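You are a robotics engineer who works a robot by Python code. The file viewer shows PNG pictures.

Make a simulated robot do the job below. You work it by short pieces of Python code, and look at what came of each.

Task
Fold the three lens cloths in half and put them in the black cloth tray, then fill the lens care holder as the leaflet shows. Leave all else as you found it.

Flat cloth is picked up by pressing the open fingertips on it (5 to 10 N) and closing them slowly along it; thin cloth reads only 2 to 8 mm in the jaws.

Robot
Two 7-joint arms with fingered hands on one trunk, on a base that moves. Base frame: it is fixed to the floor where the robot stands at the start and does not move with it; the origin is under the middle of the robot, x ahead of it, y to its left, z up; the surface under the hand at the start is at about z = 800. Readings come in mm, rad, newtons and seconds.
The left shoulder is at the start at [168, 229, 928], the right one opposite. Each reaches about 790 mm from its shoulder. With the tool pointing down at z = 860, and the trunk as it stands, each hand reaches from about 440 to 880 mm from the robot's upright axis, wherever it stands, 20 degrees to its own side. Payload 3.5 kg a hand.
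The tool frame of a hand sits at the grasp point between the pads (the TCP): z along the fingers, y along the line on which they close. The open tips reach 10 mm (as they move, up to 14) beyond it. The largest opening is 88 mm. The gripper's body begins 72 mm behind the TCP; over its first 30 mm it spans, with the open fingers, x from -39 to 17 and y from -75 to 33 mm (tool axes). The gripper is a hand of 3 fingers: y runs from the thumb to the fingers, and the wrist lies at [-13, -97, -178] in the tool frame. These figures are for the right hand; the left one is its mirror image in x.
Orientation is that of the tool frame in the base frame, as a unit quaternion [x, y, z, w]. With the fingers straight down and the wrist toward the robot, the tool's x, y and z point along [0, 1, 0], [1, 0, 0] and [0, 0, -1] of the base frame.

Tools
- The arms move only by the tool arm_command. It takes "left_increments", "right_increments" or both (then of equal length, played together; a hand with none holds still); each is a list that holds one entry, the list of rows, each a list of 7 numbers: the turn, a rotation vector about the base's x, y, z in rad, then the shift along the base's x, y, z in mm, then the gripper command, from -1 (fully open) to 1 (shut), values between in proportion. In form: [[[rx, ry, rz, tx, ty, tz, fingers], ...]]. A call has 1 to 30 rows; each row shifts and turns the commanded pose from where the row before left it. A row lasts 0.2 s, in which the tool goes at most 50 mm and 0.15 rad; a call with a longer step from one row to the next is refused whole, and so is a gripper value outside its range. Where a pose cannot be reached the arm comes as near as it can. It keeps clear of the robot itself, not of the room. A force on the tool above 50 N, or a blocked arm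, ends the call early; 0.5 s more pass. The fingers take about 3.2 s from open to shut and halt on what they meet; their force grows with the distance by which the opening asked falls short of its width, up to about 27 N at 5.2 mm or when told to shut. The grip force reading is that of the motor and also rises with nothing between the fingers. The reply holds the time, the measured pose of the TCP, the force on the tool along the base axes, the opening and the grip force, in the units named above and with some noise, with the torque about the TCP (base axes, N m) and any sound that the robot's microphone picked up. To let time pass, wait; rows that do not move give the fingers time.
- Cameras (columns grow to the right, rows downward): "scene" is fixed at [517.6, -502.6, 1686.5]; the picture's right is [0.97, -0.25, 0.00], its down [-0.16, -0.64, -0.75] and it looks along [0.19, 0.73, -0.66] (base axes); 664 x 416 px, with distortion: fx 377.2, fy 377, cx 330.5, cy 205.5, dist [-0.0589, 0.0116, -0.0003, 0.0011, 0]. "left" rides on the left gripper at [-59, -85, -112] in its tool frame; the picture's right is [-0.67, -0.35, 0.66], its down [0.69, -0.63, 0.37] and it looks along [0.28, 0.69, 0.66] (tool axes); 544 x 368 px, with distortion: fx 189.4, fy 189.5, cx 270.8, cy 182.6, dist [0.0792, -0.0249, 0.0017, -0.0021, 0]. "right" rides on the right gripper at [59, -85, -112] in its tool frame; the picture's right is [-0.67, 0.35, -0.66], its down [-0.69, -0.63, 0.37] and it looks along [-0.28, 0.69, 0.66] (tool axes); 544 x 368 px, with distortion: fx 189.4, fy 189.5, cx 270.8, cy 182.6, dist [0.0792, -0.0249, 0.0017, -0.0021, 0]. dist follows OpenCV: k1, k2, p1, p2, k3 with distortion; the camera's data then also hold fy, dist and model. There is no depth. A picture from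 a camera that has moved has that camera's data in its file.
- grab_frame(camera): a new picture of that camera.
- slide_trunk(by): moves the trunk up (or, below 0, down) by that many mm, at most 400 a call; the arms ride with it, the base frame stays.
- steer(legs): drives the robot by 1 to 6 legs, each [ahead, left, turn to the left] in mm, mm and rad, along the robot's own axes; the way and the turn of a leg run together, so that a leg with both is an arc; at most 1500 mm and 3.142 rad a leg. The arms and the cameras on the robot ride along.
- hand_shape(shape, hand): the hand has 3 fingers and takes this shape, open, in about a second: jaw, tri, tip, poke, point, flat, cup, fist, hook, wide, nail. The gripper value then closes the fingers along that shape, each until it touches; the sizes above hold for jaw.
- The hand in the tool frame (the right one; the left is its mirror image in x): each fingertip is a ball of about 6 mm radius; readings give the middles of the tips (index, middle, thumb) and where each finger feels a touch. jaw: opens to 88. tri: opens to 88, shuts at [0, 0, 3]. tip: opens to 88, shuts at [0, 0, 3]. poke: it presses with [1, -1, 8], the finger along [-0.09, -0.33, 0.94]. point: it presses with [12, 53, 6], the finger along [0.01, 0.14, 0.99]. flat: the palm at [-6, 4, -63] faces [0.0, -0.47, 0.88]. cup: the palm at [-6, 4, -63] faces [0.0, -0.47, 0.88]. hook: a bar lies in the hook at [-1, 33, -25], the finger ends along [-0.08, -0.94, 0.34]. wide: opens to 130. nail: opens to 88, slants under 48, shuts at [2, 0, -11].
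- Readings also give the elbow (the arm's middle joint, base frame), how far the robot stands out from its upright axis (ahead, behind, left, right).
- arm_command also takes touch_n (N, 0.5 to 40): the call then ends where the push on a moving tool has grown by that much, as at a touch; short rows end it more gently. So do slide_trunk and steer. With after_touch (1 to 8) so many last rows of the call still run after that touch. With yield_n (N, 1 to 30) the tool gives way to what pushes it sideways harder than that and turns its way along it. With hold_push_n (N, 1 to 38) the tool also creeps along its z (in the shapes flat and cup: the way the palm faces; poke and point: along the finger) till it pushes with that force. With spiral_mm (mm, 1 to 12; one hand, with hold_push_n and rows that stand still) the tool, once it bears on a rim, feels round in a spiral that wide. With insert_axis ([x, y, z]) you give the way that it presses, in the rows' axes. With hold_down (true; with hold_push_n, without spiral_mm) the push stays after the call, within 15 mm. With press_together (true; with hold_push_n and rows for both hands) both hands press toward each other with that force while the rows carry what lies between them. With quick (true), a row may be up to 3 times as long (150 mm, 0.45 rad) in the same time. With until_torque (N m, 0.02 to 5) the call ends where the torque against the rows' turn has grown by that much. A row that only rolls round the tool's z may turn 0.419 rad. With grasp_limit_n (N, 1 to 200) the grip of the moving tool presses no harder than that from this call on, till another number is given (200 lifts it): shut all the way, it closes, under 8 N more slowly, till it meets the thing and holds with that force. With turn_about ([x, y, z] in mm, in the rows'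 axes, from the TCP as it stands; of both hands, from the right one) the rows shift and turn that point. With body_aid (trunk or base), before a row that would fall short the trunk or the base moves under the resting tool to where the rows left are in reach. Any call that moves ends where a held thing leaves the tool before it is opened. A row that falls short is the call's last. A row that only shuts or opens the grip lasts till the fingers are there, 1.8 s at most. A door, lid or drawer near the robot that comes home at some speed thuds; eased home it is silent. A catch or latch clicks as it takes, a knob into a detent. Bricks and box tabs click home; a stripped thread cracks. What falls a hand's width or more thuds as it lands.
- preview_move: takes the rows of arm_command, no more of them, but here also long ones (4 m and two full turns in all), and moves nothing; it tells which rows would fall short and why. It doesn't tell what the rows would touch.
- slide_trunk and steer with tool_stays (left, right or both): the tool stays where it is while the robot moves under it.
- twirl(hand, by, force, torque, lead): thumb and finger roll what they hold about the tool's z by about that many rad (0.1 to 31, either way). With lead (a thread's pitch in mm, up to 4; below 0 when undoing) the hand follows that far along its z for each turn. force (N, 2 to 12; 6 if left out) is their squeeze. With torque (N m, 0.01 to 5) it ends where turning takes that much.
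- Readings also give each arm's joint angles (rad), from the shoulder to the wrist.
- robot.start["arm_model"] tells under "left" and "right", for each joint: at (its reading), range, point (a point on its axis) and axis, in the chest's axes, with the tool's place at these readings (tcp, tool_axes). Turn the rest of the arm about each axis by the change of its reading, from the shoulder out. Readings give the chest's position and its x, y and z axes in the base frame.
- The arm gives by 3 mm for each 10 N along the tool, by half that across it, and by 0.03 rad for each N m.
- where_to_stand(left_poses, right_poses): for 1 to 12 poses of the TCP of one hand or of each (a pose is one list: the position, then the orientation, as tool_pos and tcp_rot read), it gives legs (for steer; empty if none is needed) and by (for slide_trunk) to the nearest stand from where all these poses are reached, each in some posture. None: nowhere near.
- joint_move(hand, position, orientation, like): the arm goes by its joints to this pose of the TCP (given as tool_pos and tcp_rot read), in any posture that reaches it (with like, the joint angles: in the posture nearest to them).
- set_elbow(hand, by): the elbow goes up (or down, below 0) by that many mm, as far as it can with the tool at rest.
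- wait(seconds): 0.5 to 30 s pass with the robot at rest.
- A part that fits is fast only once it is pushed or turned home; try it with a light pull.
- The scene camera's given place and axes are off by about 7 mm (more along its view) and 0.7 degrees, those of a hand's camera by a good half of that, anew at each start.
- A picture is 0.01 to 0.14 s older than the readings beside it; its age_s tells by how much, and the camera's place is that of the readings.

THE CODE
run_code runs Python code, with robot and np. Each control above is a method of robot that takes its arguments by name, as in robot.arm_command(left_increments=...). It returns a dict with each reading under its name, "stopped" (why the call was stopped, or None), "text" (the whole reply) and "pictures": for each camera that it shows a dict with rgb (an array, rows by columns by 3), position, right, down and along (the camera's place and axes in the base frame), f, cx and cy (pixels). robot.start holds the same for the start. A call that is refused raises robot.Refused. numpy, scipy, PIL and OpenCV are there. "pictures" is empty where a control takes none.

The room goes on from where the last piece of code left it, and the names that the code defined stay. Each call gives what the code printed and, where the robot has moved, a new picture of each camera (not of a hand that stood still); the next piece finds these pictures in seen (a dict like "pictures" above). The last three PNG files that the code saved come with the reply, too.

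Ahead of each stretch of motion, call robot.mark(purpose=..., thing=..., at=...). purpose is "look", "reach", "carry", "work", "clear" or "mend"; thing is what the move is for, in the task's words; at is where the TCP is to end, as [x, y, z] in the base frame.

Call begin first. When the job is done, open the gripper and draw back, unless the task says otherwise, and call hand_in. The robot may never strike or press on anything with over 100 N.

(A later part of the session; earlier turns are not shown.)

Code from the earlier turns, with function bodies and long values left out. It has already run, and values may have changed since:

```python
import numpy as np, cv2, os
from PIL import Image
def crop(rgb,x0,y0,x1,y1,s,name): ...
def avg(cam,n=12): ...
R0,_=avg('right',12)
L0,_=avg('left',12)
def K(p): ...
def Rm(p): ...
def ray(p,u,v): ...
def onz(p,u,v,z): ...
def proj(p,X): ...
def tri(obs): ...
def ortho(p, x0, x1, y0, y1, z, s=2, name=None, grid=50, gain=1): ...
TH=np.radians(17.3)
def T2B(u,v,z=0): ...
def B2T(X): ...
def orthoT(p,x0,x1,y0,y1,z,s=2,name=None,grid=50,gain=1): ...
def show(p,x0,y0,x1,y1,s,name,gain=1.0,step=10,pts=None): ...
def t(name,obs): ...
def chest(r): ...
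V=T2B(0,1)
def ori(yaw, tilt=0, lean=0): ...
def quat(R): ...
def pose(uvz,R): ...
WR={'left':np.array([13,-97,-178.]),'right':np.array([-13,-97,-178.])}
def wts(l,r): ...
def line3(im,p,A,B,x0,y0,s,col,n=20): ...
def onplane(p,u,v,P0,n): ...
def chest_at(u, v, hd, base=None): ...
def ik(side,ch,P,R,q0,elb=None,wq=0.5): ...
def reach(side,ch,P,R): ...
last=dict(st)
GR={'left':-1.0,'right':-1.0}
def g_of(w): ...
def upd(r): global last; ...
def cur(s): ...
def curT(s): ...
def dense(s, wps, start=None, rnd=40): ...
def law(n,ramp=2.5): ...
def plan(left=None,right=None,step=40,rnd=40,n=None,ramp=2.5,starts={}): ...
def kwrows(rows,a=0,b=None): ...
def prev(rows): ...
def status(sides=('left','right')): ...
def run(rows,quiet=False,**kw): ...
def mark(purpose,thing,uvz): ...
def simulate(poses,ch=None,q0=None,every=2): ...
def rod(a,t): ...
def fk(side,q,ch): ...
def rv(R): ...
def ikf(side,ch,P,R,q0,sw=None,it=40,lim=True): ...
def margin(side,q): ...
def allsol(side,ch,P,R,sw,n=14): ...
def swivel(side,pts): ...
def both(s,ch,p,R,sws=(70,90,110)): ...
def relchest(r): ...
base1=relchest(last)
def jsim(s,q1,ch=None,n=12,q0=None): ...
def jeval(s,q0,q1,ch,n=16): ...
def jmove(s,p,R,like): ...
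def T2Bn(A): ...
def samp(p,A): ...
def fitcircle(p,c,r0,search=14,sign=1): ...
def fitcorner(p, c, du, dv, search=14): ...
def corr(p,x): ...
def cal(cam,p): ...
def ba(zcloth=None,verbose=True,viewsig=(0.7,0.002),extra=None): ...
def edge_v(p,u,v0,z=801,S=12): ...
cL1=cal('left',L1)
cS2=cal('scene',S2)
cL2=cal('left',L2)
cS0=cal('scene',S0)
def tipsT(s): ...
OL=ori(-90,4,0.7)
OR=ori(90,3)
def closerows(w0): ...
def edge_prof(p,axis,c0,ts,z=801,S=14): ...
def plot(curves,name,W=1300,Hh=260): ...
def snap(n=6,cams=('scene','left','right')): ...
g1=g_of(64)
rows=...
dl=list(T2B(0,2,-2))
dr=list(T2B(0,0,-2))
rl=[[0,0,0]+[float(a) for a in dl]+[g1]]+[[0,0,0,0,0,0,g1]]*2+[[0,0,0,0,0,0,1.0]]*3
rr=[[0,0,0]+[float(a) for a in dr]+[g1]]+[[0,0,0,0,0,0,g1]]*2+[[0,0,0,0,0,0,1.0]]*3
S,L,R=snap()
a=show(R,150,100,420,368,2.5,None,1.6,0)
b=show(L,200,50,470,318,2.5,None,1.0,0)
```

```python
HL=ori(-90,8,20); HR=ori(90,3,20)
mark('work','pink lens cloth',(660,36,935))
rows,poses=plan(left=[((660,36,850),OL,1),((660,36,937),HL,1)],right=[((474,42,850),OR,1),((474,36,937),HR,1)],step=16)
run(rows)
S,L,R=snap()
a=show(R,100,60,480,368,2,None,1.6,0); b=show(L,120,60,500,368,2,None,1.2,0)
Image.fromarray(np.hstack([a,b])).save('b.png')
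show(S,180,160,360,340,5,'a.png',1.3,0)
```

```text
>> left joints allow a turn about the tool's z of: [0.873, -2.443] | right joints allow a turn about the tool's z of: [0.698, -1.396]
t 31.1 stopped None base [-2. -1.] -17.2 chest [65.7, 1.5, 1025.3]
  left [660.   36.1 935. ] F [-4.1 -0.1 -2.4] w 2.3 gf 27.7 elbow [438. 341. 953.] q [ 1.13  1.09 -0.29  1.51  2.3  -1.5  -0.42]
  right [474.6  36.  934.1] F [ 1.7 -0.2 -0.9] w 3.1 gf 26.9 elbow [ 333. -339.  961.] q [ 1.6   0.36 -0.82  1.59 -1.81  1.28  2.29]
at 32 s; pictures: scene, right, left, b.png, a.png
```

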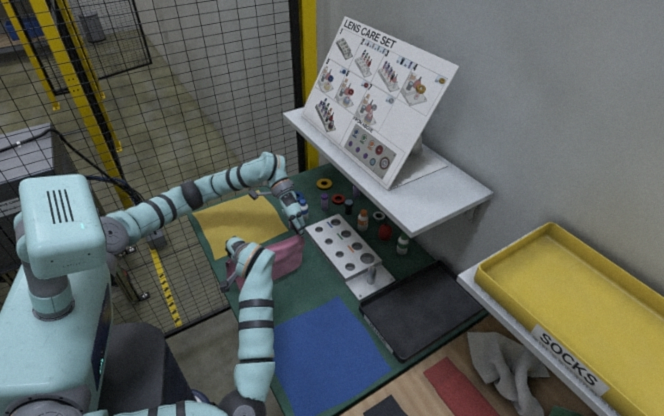

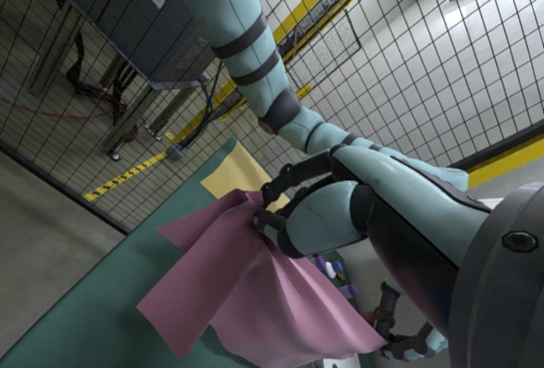

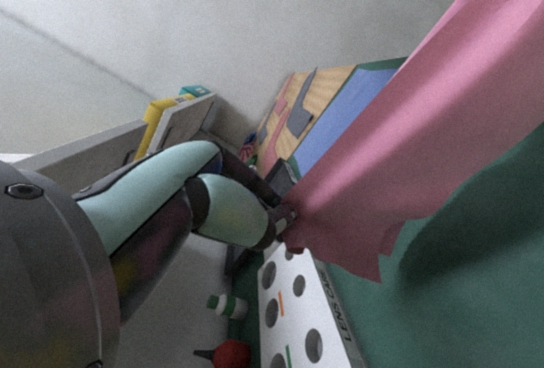

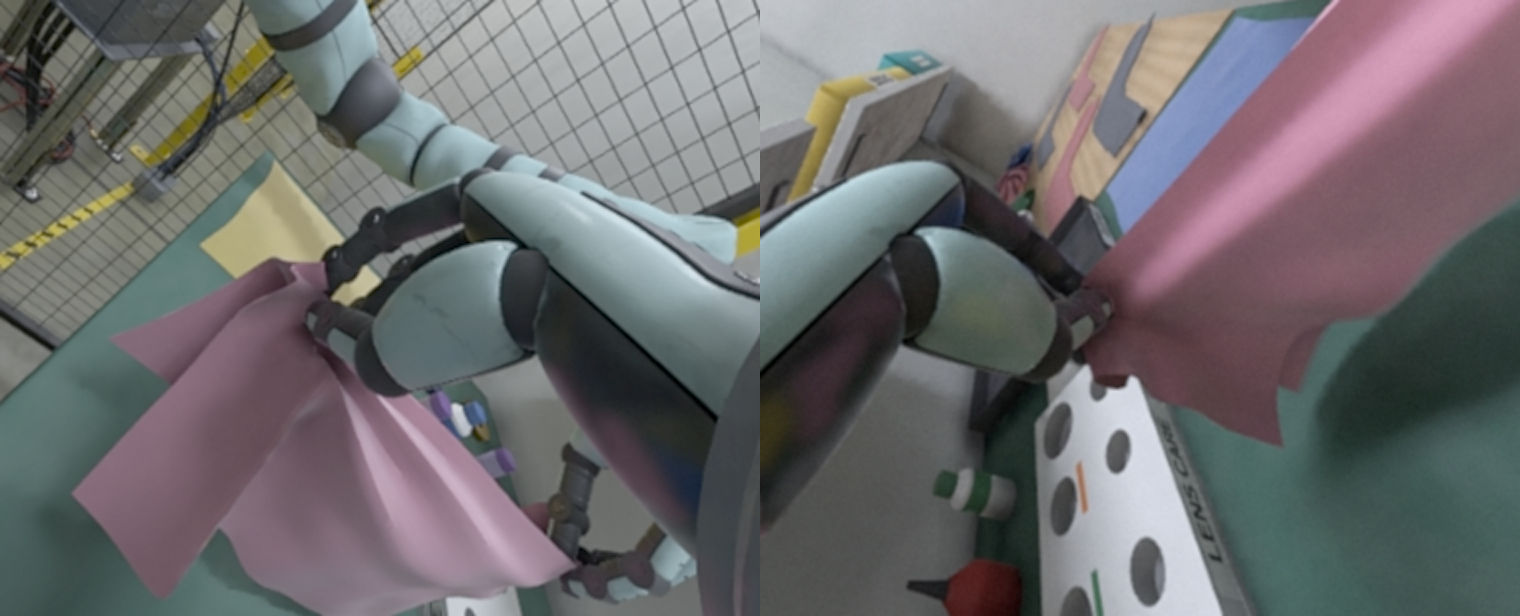

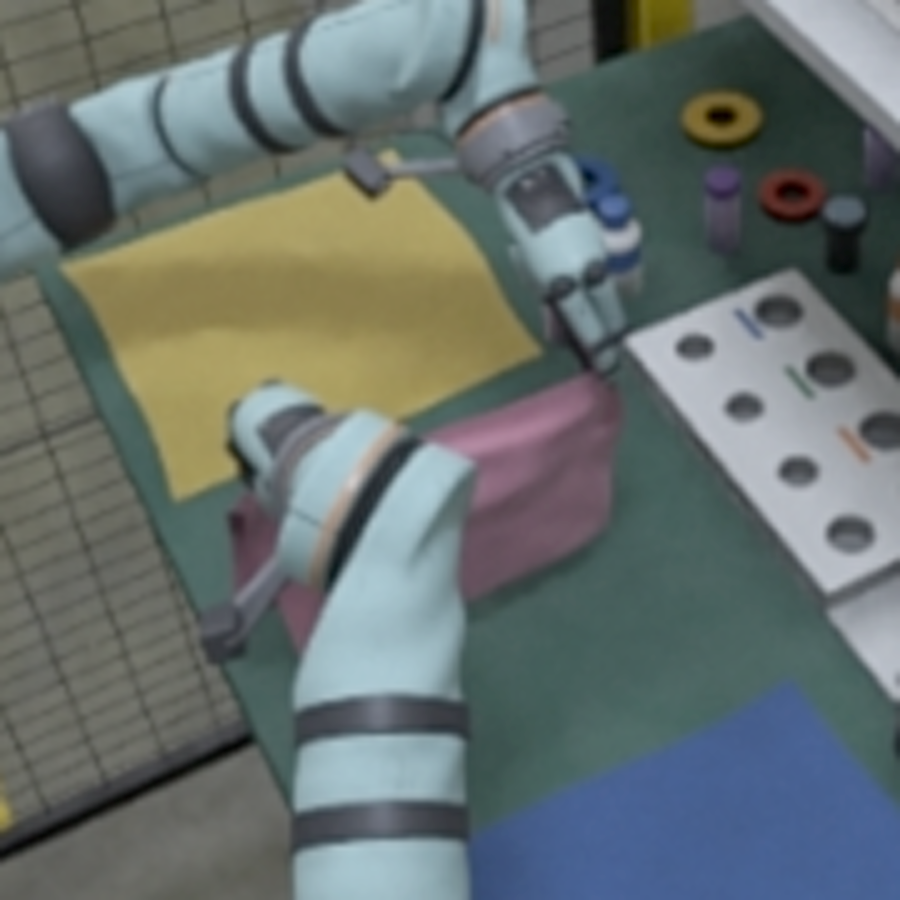

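```python
def orthoV(p,u0,u1,z0,z1,v,s=2,gain=1.3,grid=25):
    us=np.arange(u0,u1,1/s); zs=np.arange(z1,z0,-1/s); ZZ,UU=np.meshgrid(zs,us,indexing='ij')
    uv=proj(p,T2Bn(np.stack([UU.ravel(),np.full(UU.size,v),ZZ.ravel()],1))).reshape(UU.shape+(2,)).astype(np.float32)
    im=cv2.remap(p['rgb'],uv[...,0],uv[...,1],cv2.INTER_CUBIC); im=np.ascontiguousarray(np.clip(255*(im/255.)**(1/gain),0,255).astype(np.uint8)); ov=im.copy()
    for z in np.arange(np.ceil(z0/grid)*grid,z1,grid):
        r_=int((z1-z)*s); cv2.line(ov,(0,r_),(im.shape[1],r_),(255,255,255),1)
        for I in (im,ov): cv2.putText(I,str(int(z)),(2,r_-2),0,0.4,(255,255,0),1)
    for u in np.arange(np.ceil(u0/grid)*grid,u1,grid):
        c_=int((u-u0)*s); cv2.line(ov,(c_,0),(c_,im.shape[0]),(255,255,255),1)
        for I in (im,ov): cv2.putText(I,str(int(u)),(c_+2,12),0,0.4,(255,255,0),1)
    return cv2.addWeighted(im,0.75,ov,0.25,0)
Image.fromarray(np.vstack([orthoV(p,400,730,770,960,36,2.2,1.5) for p in (S,L,R)])).save('a.png')
```

```text
at 32 s; pictures: a.png
```

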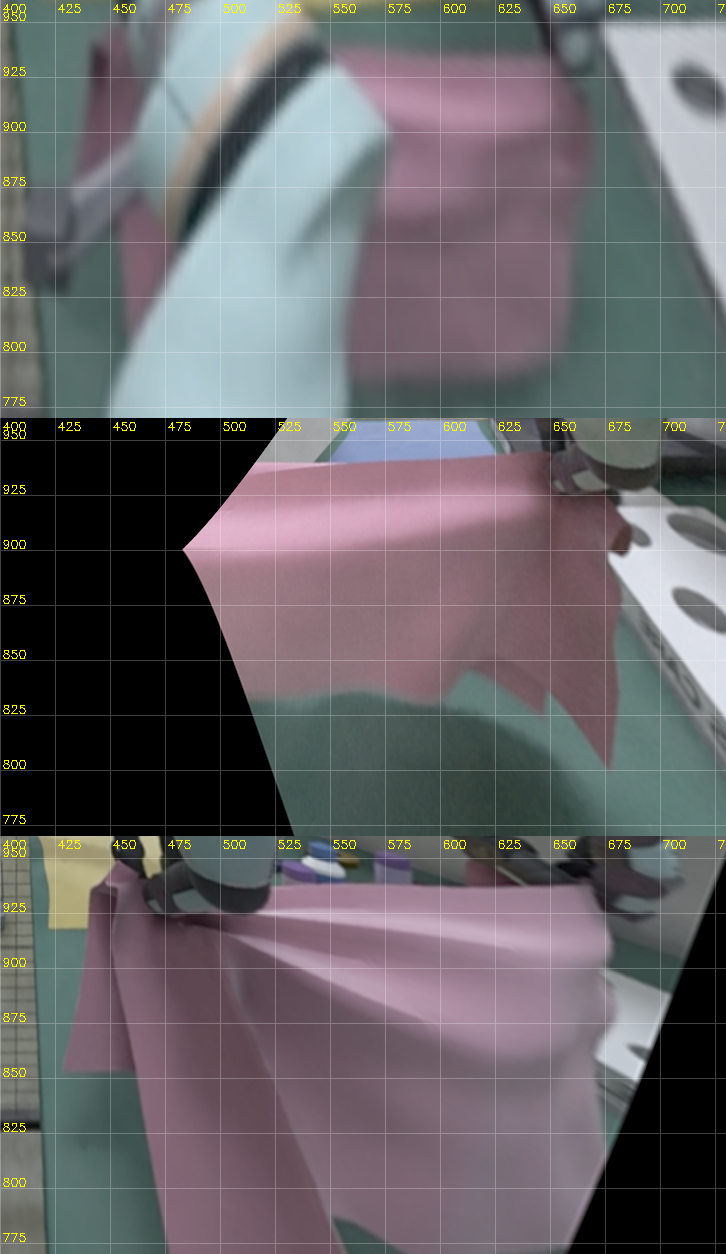

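```python
show(S,210,220,320,310,10,'a.png',1.5,5)
show(R,120,170,420,368,4,'b.png',1.8,10)
show(L,250,0,544,300,3.5,'c.png',1.3,10)
print(np.round(B2T(L['position'])),np.round(B2T(R['position'])))
for stand in [(240,-230),(260,-240),(280,-250)]:
  chT=chest_at(*stand,-17.3,base1)
  for nm,s,p,R_ in [('L hangT','left',(957,-205,960),ori(-90,10,33)),('L tray','left',(957,-320,815),ori(-90,10)),('R hangT','right',(771,-205,960),ori(90,5,33)),('R tray','right',(771,-320,815),ori(90,5))]:
    print(stand,nm,round(reach(s,chT,T2B(*p),R_)),np.round(B2T(T2B(*p)+R_@WR[s])),both(s,chT,p,R_,(50,70)))
```

```text
[ 596.  148. 1003.] [ 412.  -78. 1007.]
(240, -230) L hangT 534 [ 953.  -27. 1057.] A50 m1.10 [-1.6 1.5 1.5] A70 m1.10 [-1.2 1.3 1.5] B50 m0.40 [2.5 -1.5 -0.7] B70 m0.14 [2.7 -1.3 -0.9] elb [699.  93. 995.]
(240, -230) L tray 552 [ 939. -223.  993.] A50 m0.56 [-2.3 1.5 1.8] A70 m0.94 [-1.9 1.3 1.9] B50 m0.97 [1.7 -1.5 -0.4] B70 m0.92 [1.9 -1.3 -0.5] elb [726. -31. 969.]
(240, -230) R hangT 500 [ 776. -383. 1057.] A50 m0.68 [-1.7 1.3 1.9] A70 m0.83 [-1.3 1.0 1.9] B50 m0.66 [2.2 -1.3 -0.5] B70 m0.41 [2.4 -1.0 -0.7] elb [ 576. -579.  990.]
(240, -230) R tray 490 [ 768. -417.  993.] A50 m0.57 [-2.3 1.7 1.8] A70 m0.90 [-1.9 1.4 1.9] B50 m0.75 [1.9 -1.7 -0.3] B70 m0.80 [2.1 -1.4 -0.4] elb [ 557. -608.  952.]
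(260, -240) L hangT 514 [ 953.  -27. 1057.] A50 m1.23 [-1.6 1.5 1.6] A70 m1.24 [-1.2 1.3 1.6] B50 m0.42 [2.4 -1.5 -0.7] B70 m0.17 [2.7 -1.3 -0.9] elb [706. 104. 989.]
(260, -240) L tray 530 [ 939. -223.  993.] A50 m0.53 [-2.3 1.6 1.9] A70 m0.89 [-2.0 1.3 2.0] B50 m1.03 [1.7 -1.6 -0.3] B70 m0.96 [1.9 -1.3 -0.4] elb [742. -16. 961.]
(260, -240) R hangT 483 [ 776. -383. 1057.] A50 m0.69 [-1.7 1.3 2.0] A70 m0.84 [-1.3 1.0 2.0] B50 m0.69 [2.1 -1.3 -0.4] B70 m0.50 [2.4 -1.0 -0.6] elb [ 594. -594.  985.]
(260, -240) R tray 472 [ 768. -417.  993.] A50 m0.55 [-2.3 1.7 1.9] A70 m0.92 [-1.9 1.4 2.0] B50 m0.76 [1.9 -1.7 -0.2] B70 m0.84 [2.0 -1.4 -0.3] elb [ 573. -623.  948.]
(280, -250) L hangT 495 [ 953.  -27. 1057.] A50 m1.13 [-1.6 1.5 1.7] A70 m1.13 [-1.2 1.3 1.6] B50 m0.43 [2.4 -1.5 -0.6] B70 m0.19 [2.7 -1.3 -0.8] elb [713. 113. 983.]
(280, -250) L tray 508 [ 939. -223.  993.] A50 m0.50 [-2.4 1.6 1.9] A70 m0.86 [-2.0 1.3 2.1] B50 m1.07 [1.7 -1.6 -0.3] B70 m0.99 [1.9 -1.3 -0.3] elb [757.  -4. 954.]
(280, -250) R hangT 466 [ 776. -383. 1057.] A50 m0.69 [-1.7 1.2 2.1] A70 m0.85 [-1.4 0.9 2.1] B50 m0.69 [2.1 -1.2 -0.3] B70 m0.58 [2.3 -0.9 -0.5] elb [ 612. -607.  981.]
(280, -250) R tray 454 [ 768. -417.  993.] A50 m0.53 [-2.3 1.7 1.9] A70 m0.89 [-2.0 1.4 2.1] B50 m0.76 [1.9 -1.7 -0.1] B70 m0.89 [2.0 -1.4 -0.2] elb [ 590. -637.  944.]
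at 32 s; pictures: a.png, b.png, c.png
```

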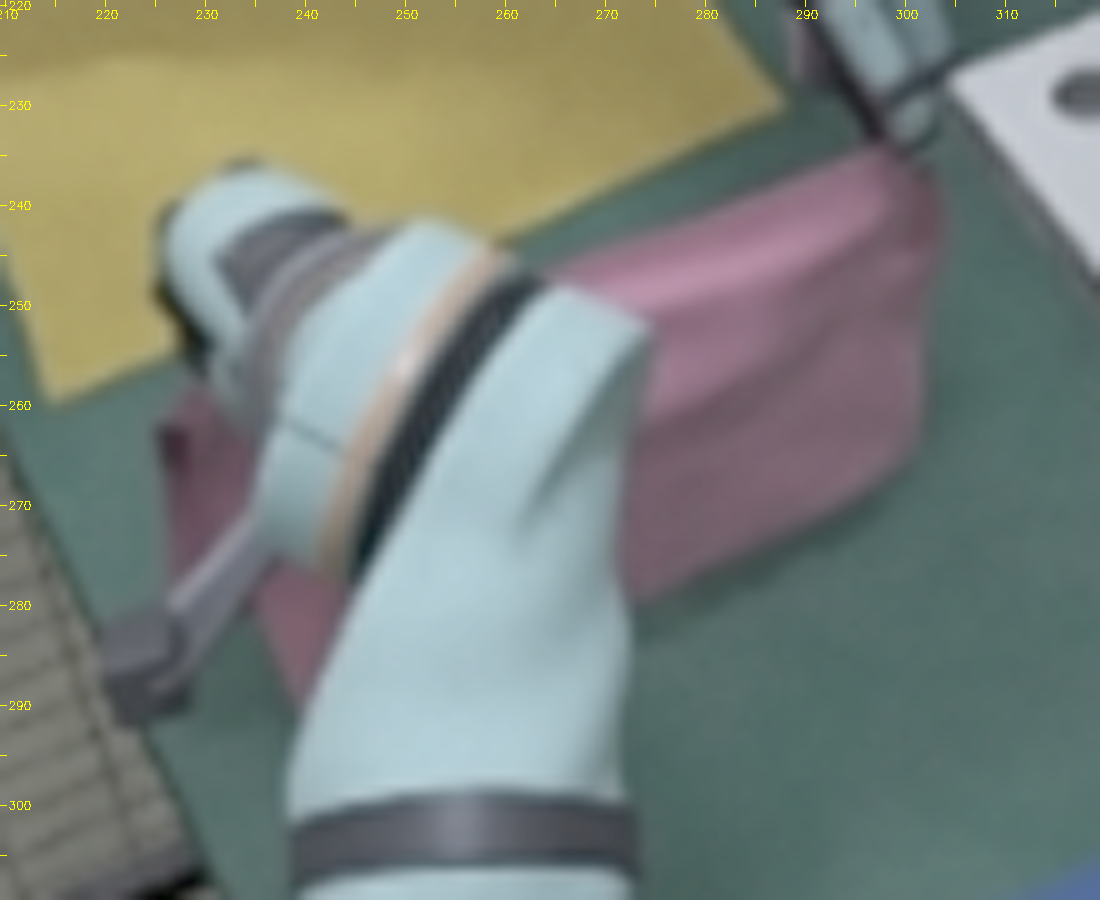

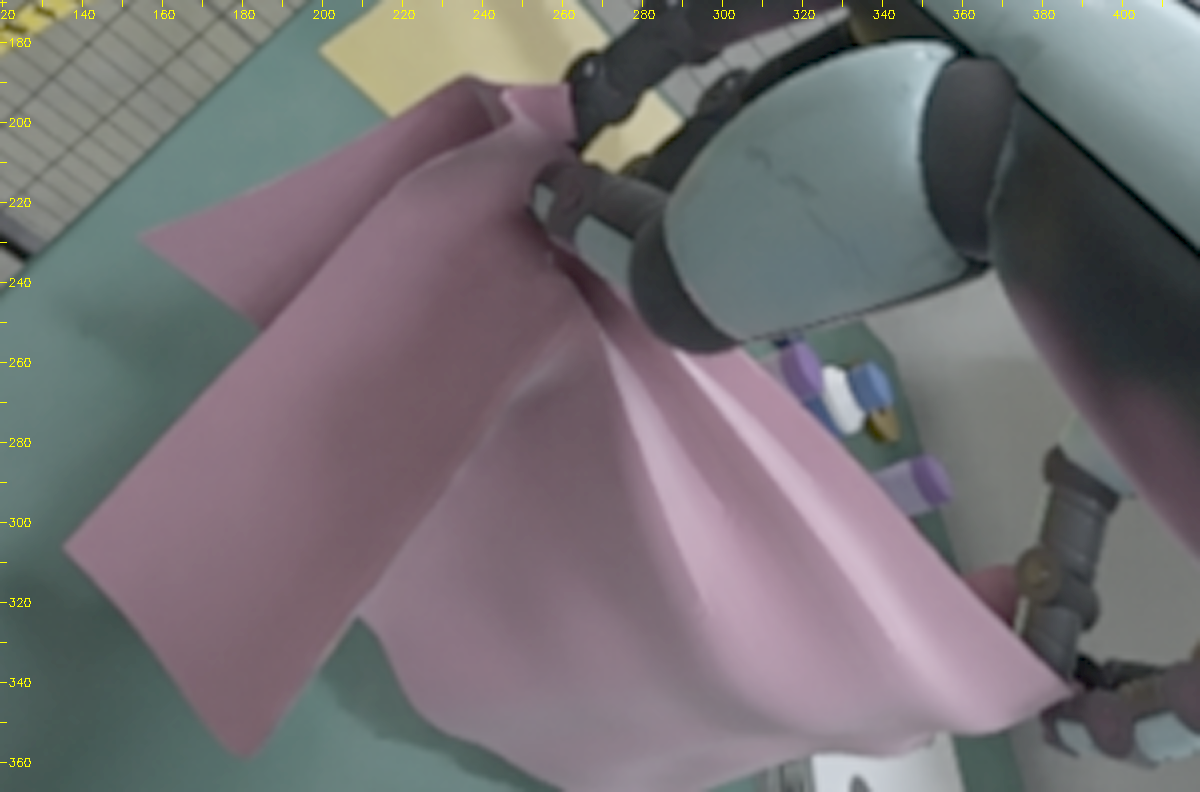

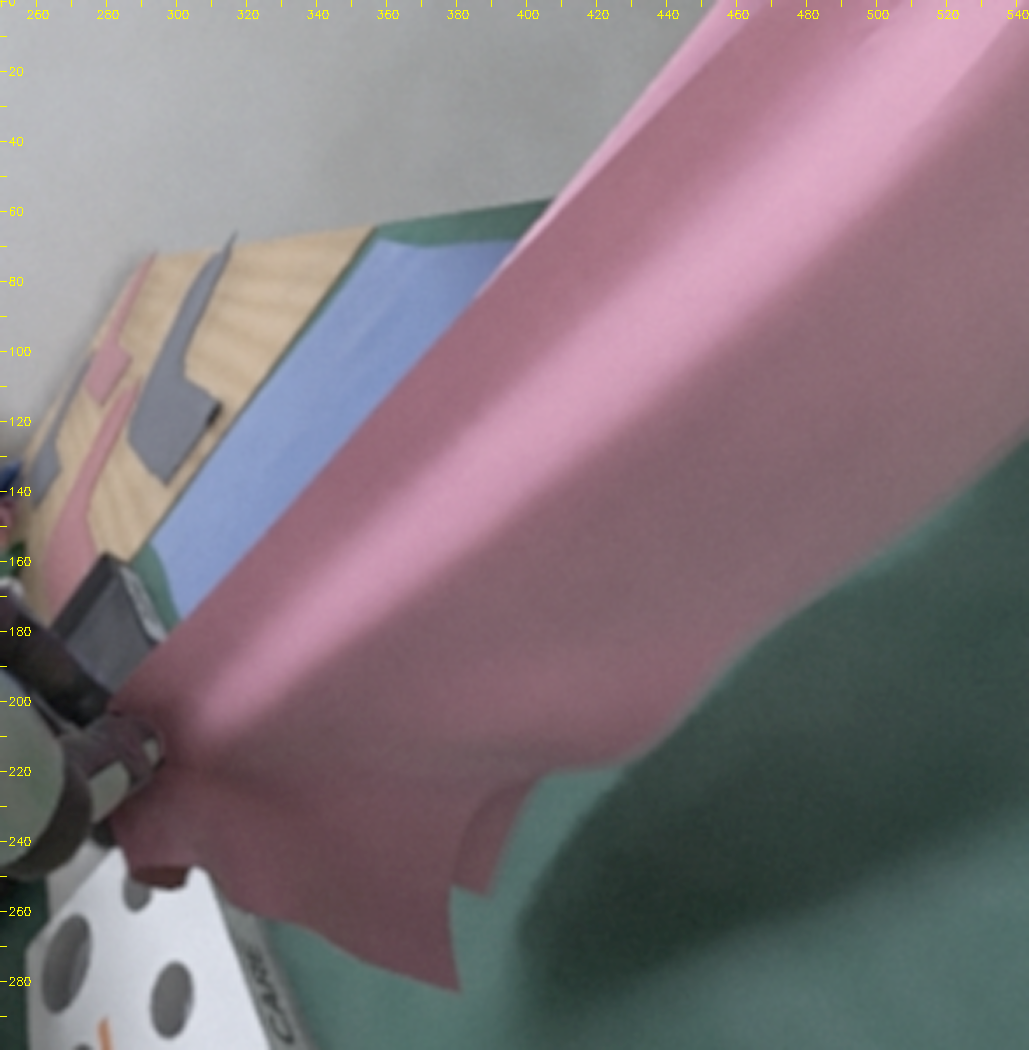

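```python
t('far right corner',[(S,301,266),(L,389,255)])
t('near right corner',[(S,240.5,293),(R,135,306)])
def along_ray(p,u,v,Pp,dists):
    d=ray(p,u,v); o=p['position']
    for vv in dists:
        X=onplane(p,u,v,T2B(0,vv,0),V); print('  v',vv,np.round(B2T(X)),'dist',round(np.linalg.norm(X-T2B(*Pp))))
print('far left'); along_ray(L,380.5,283,(660,36,933),(30,40,50,60))
print('near left'); along_ray(R,154,229,(474,40,933),(30,40,50,60,70))
print('near right'); along_ray(R,135,306,(474,40,933),(-10,0,10,20,30))
print('flute'); along_ray(R,180,358,(474,40,933),(-20,-10,0,10,20,30))
print('S bottom mid'); along_ray(S,280,276.5,(570,40,933),(0,10,20,30))
print('L bottom mid'); along_ray(L,500,158,(570,40,933),(20,30,40,50))
```

```text
far right corner [650.  25. 807.] [array([ 0.2, -0.1]), array([ 0.6, -0.3])]
near right corner [450. -16. 863.] [array([-0.1,  0.2]), array([ 1.1, -0.1])]
far left
  v 30 [681.  30. 790.] dist 145
  v 40 [674.  40. 808.] dist 126
  v 50 [667.  50. 826.] dist 108
  v 60 [660.  60. 844.] dist 92
near left
  v 30 [428.  30. 861.] dist 86
  v 40 [429.  40. 848.] dist 96
  v 50 [430.  50. 834.] dist 108
  v 60 [432.  60. 821.] dist 122
  v 70 [433.  70. 807.] dist 136
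near right
  v -10 [454. -10. 848.] dist 101
  v 0 [460.   0. 824.] dist 117
  v 10 [466.  10. 801.] dist 136
  v 20 [472.  20. 777.] dist 157
  v 30 [479.  30. 754.] dist 180
flute
  v -20 [501. -20. 845.] dist 110
  v -10 [517. -10. 817.] dist 134
  v 0 [532.   0. 789.] dist 161
  v 10 [548.  10. 760.] dist 190
  v 20 [563.  20. 732.] dist 220
  v 30 [578.  30. 704.] dist 252
S bottom mid
  v 0 [571.  -0. 836.] dist 105
  v 10 [574.  10. 823.] dist 114
  v 20 [578.  20. 810.] dist 125
  v 30 [581.  30. 796.] dist 138
L bottom mid
  v 20 [534.  20. 810.] dist 130
  v 30 [538.  30. 825.] dist 113
  v 40 [543.  40. 840.] dist 97
  v 50 [548.  50. 855.] dist 82
at 32 s; pictures: none, as the robot has not moved
```

```python
show(L,0,70,270,260,5,'a.png',1.6,10)
show(cL2,0,0,220,200,5,'b.png',1.6,10)
show(cS2,395,150,520,300,7,'c.png',1.3,10)
cL0=cal('left',L0); cR0=cal('right',R0)
t('shelf1 LF top',[(cS0,283.5,113),(cL0,109,100),(cL1,171,134)])
t('shelf1 LF bottom',[(cL0,121,107),(cL1,180,138),(cS0,285,117)])
Lh=L
```

```text
shelf1 LF top [ 770.  336. 1137.] [array([-0.1, -0.1]), array([0.2, 0.5]), array([ 0.1, -0.4])]
shelf1 LF bottom [ 774.  336. 1121.] [array([0.9, 0.2]), array([-0.8, -0.2]), array([-0.1,  0.1])]
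at 32 s; pictures: a.png, b.png, c.png
```

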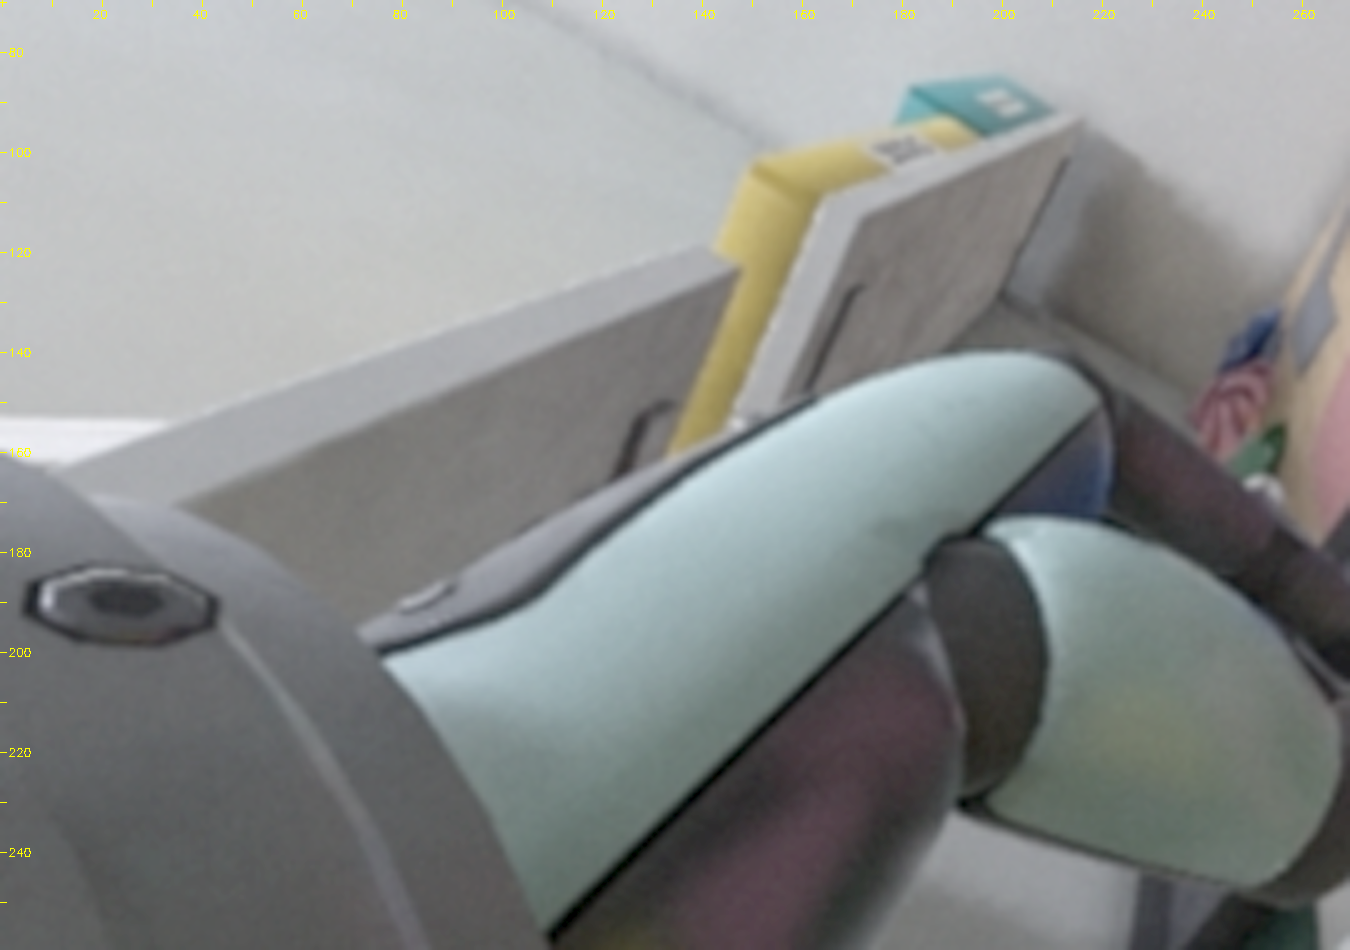

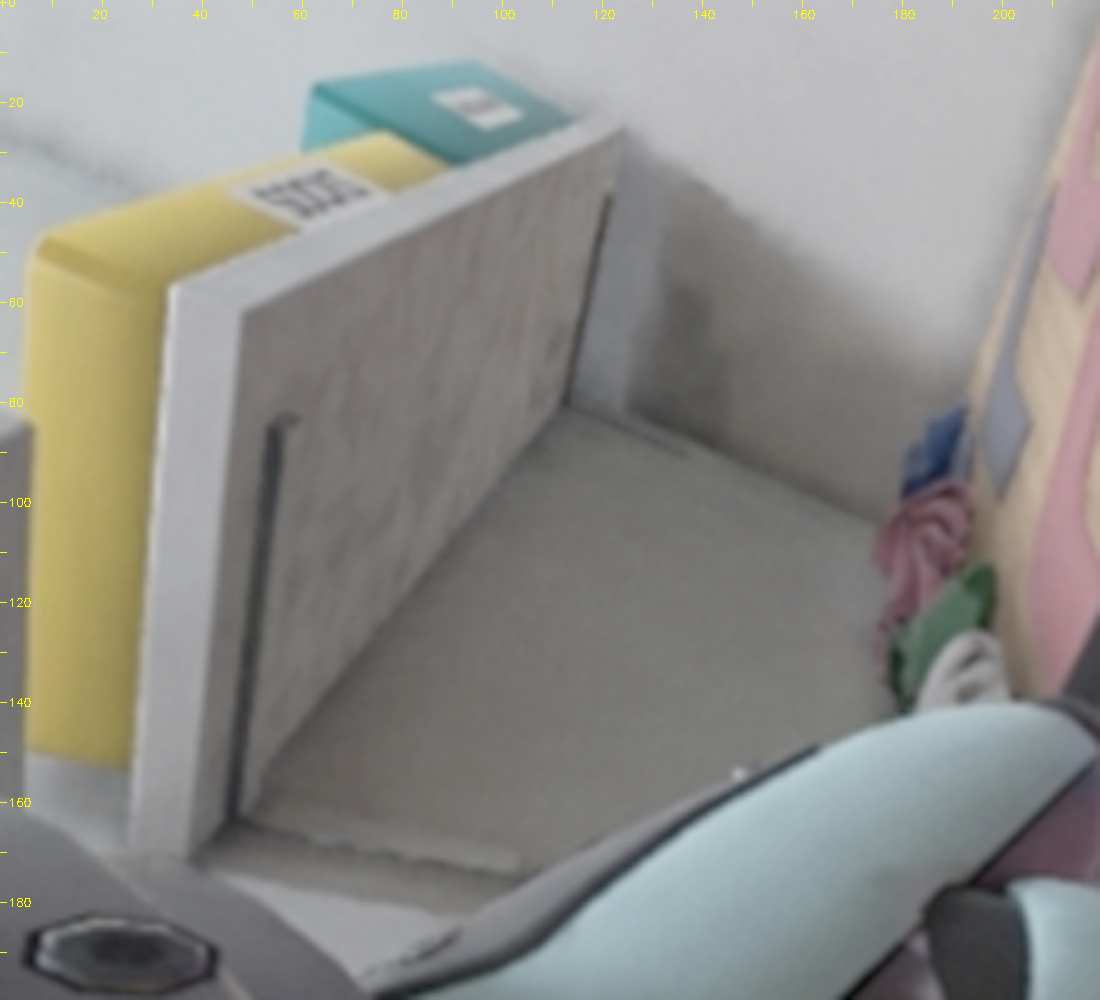

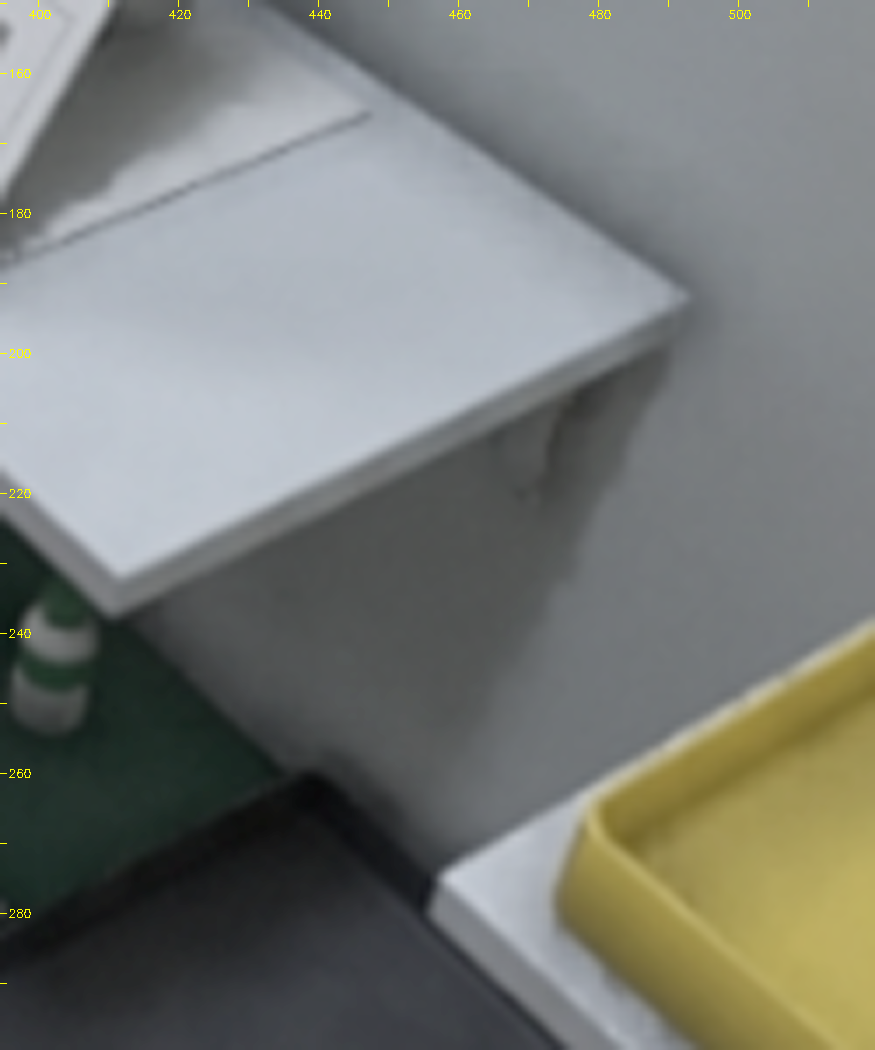

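```python
HL=ori(-90,10,31); HR=ori(90,3,31)
mark('carry','pink lens cloth',(957,-240,953))
rows,poses=plan(left=[((660,5,954),HL,1)],right=[((474.5,5,954),HR,1)],step=12)
prev(rows)
run(rows)
S,L,R=snap()
def wrist(s): P,R_=cur(s); return np.round(B2T(P+R_@WR[s]))
print(wrist('left'),wrist('right'))
t('shelf2 LF bottom',[(cL2,48.5,62),(Lh,171,113),(cS2,456.5,279)])
t('shelf2 LF top',[(cL2,33.5,57),(Lh,163,109),(cS2,457.5,275),(cR0,401,111)])
```

```text
preview: 8 rows every row is in reach
left fingertips at the last pose, as now bent (base frame): [[631.0, 193.0, 956.0], [635.0, 212.0, 951.0], [626.0, 200.0, 954.0]]
right fingertips at the last pose, as now bent (base frame): [[438.0, 150.0, 956.0], [460.0, 145.0, 950.0], [446.0, 142.0, 954.0]]
   >> left joints allow a turn about the tool's z of: [1.047, -2.443] | right joints allow a turn about the tool's z of: [0.524, -5.585]
t 34.0 stopped None base [-2. -1.] -17.2 chest [65.7, 1.3, 1025.3]
  left [660.5   5.1 953.3] F [-5.6  2.4 -0.6] w 2.3 gf 27.2 elbow [440. 325. 929.] q [ 1.09  0.99 -0.2   1.51  2.3  -1.4  -0.52]
  right [474.4   4.4 953.4] F [ 3.2 -1.3 -1.8] w 3.1 gf 27.0 elbow [ 313. -367.  928.] q [ 1.45  0.42 -0.68  1.66 -1.69  1.24  2.17]
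[ 655.  180. 1057.] [ 482. -170. 1057.]
shelf2 LF bottom [ 774. -389. 1121.] [array([-1.4,  0.4]), array([-0.1,  0. ]), array([-0.4,  1.1])]
shelf2 LF top [ 773. -388. 1134.] [array([1.8, 0.5]), array([2.1, 0.6]), array([-0.5,  0.2]), array([ 3.1, -3.1])]
at 35 s; pictures: scene, right, left
```

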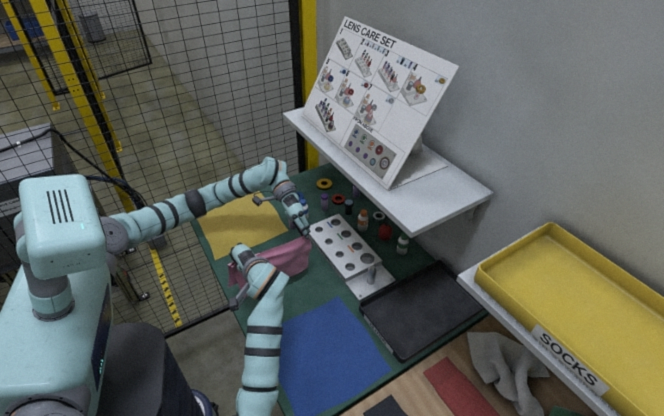

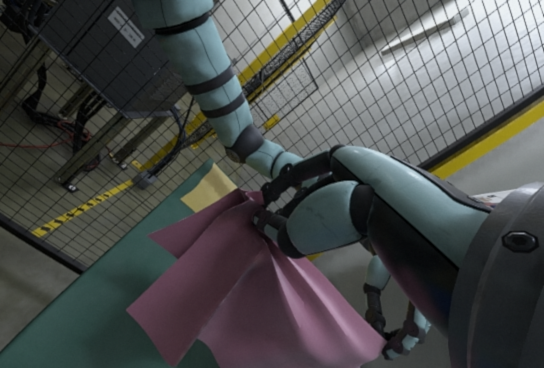

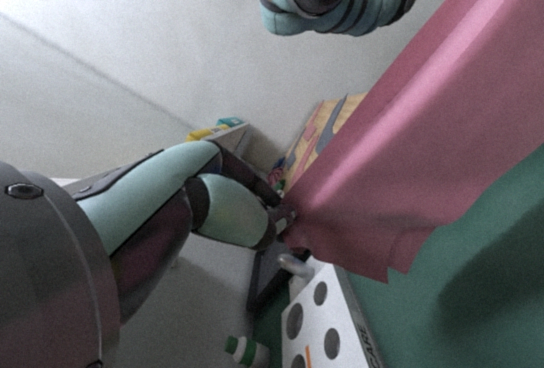

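```python
def standT(o):
    if not o or o['legs'] is None: return None
    x,y,h=last['robot x, y, heading']
    for a,l,tn in o['legs']:
        x+=a*np.cos(h)-l*np.sin(h); y+=a*np.sin(h)+l*np.cos(h); h+=tn
    return np.round(B2T([x,y,0])[:2]),round(np.degrees(h-TH)),o['by']
for p in [(100,1000,1000),(0,1150,1000),(0,-1150,1000),(0,-1300,1000),(-1100,0,1000)]:
    o=wts([pose(p,ori(np.degrees(np.arctan2(p[1],p[0]))))],None); print(p,standT(o))
for v in (-200,-300,-400,-500):
    o=wts([pose((957,v,815),ori(-90,10))],[pose((771,v,815),ori(90,3))]); print(v,standT(o))
```

```text
legs: [[-75.0, 225.0, 0.0], [0.0, 0.0, 0.262]]
by: 0.0
(100, 1000, 1000) (array([ -7., 236.]), -2, 0.0)
legs: [[75.0, 900.0, 0.0], [0.0, 0.0, 0.262]]
by: 200.0
(0, 1150, 1000) (array([336., 836.]), -2, 200.0)
legs: [[0.0, -900.0, 0.0]]
by: 0.0
(0, -1150, 1000) (array([-269., -861.]), -17, 0.0)
legs: [[75.0, -900.0, 0.0], [0.0, 0.0, -0.524]]
by: -100.0
(0, -1300, 1000) (array([-197., -883.]), -47, -100.0)
legs: [[-675.0, -900.0, 0.0], [0.0, 0.0, 0.262]]
by: 100.0
(-1100, 0, 1000) (array([-914., -661.]), -2, 100.0)
legs: [[375.0, -150.0, 0.0]]
by: 0.0
-200 (array([ 311., -256.]), -17, 0.0)
legs: [[375.0, -150.0, 0.0]]
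by: 0.0
-300 (array([ 311., -256.]), -17, 0.0)
legs: [[375.0, -150.0, 0.0], [0.0, 0.0, -0.262]]
by: 0.0
-400 (array([ 311., -256.]), -32, 0.0)
legs: [[450.0, -375.0, 0.0]]
by: 0.0
-500 (array([ 316., -493.]), -17, 0.0)
at 35 s; pictures: scene
```

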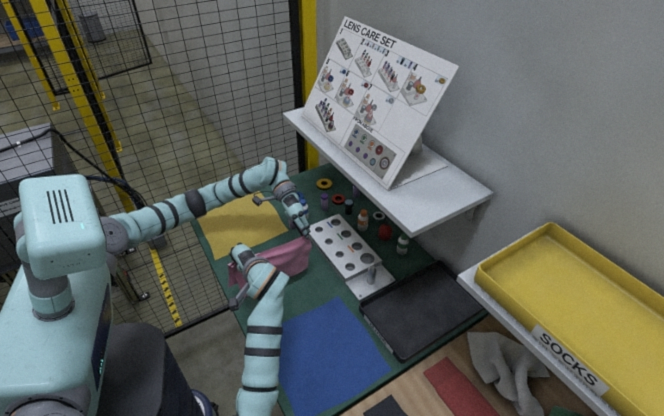

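```python
def baseT(): x,y,h=last['robot x, y, heading']; b=B2T([x,y,0]); return np.array([b[0],b[1],np.degrees(h-TH)])
def drive(*targets,**kw):
    # targets: bench (u,v[,heading]) of the robot's axis
    x,y,h=last['robot x, y, heading']; legs=[]
    for tg in targets:
        P=T2B(tg[0],tg[1]); dx,dy=P[0]-x,P[1]-y; dh=(np.radians(tg[2])+TH-h) if len(tg)>2 else 0.0
        hm=h+dh/2; k=1 if abs(dh)<1e-4 else (dh/2)/np.sin(dh/2)
        legs.append([float(k*(dx*np.cos(hm)+dy*np.sin(hm))),float(k*(-dx*np.sin(hm)+dy*np.cos(hm))),float(dh)]); x,y,h=P[0],P[1],h+dh
    t0=last['t']; r=upd(robot.steer(legs=legs,**kw))
    extra=[l for l in r['text'].split('\n') if not any(l.startswith(x) for x in ('t:','left','right','trunk travel','robot x','stands out','chest '))]
    print('legs',np.round(legs,2),'took',round(last['t']-t0,1),extra); status(); return r
mark('carry','pink lens cloth',(925,-268,953))
drive((40,-245),(262,-274))
S,L,R=snap()
print(wrist('left'),wrist('right'))
```

```text
legs [[ 112.53 -220.03    0.  ]
 [ 220.62   38.11    0.  ]] took 4.5 []
t 38.5 stopped None base [ 263. -272.] -17.2 chest [399.9, -180.4, 1025.3]
  left [ 925.2 -268.4  954.1] F [-4.5  1.3 -0.7] w 2.3 gf 27.4 elbow [705.  52. 929.] q [ 1.09  0.99 -0.2   1.51  2.31 -1.4  -0.52]
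  right [ 739.5 -268.1  954. ] F [ 3.1 -0.9 -0.9] w 3.1 gf 28.0 elbow [ 579. -639.  928.] q [ 1.45  0.42 -0.68  1.66 -1.69  1.24  2.17]
[ 920.  -93. 1057.] [ 747. -443. 1057.]
at 40 s; pictures: scene, right, left
```

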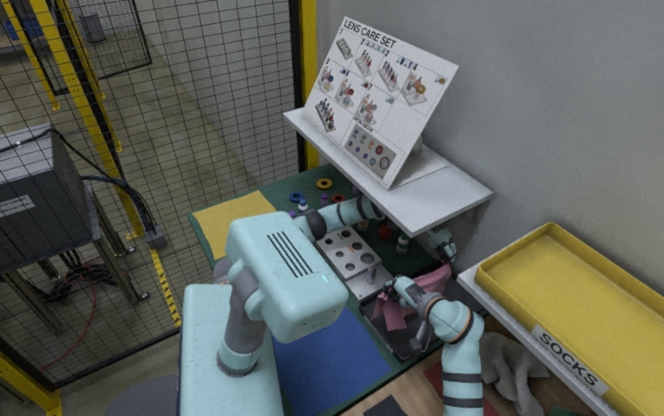

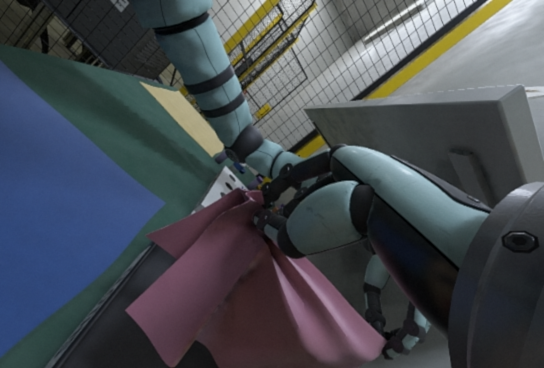

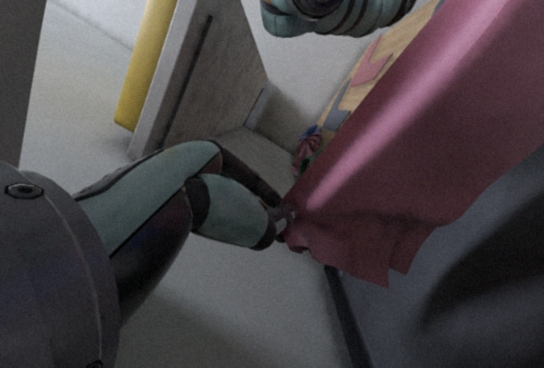

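```python
show(S,350,235,480,365,8,'a.png',1.8,5)
show(R,100,170,420,368,4,'b.png',2.0,10)
show(L,250,100,544,368,3.5,'c.png',2.0,10)
```

```text
at 40 s; pictures: a.png, b.png, c.png
```

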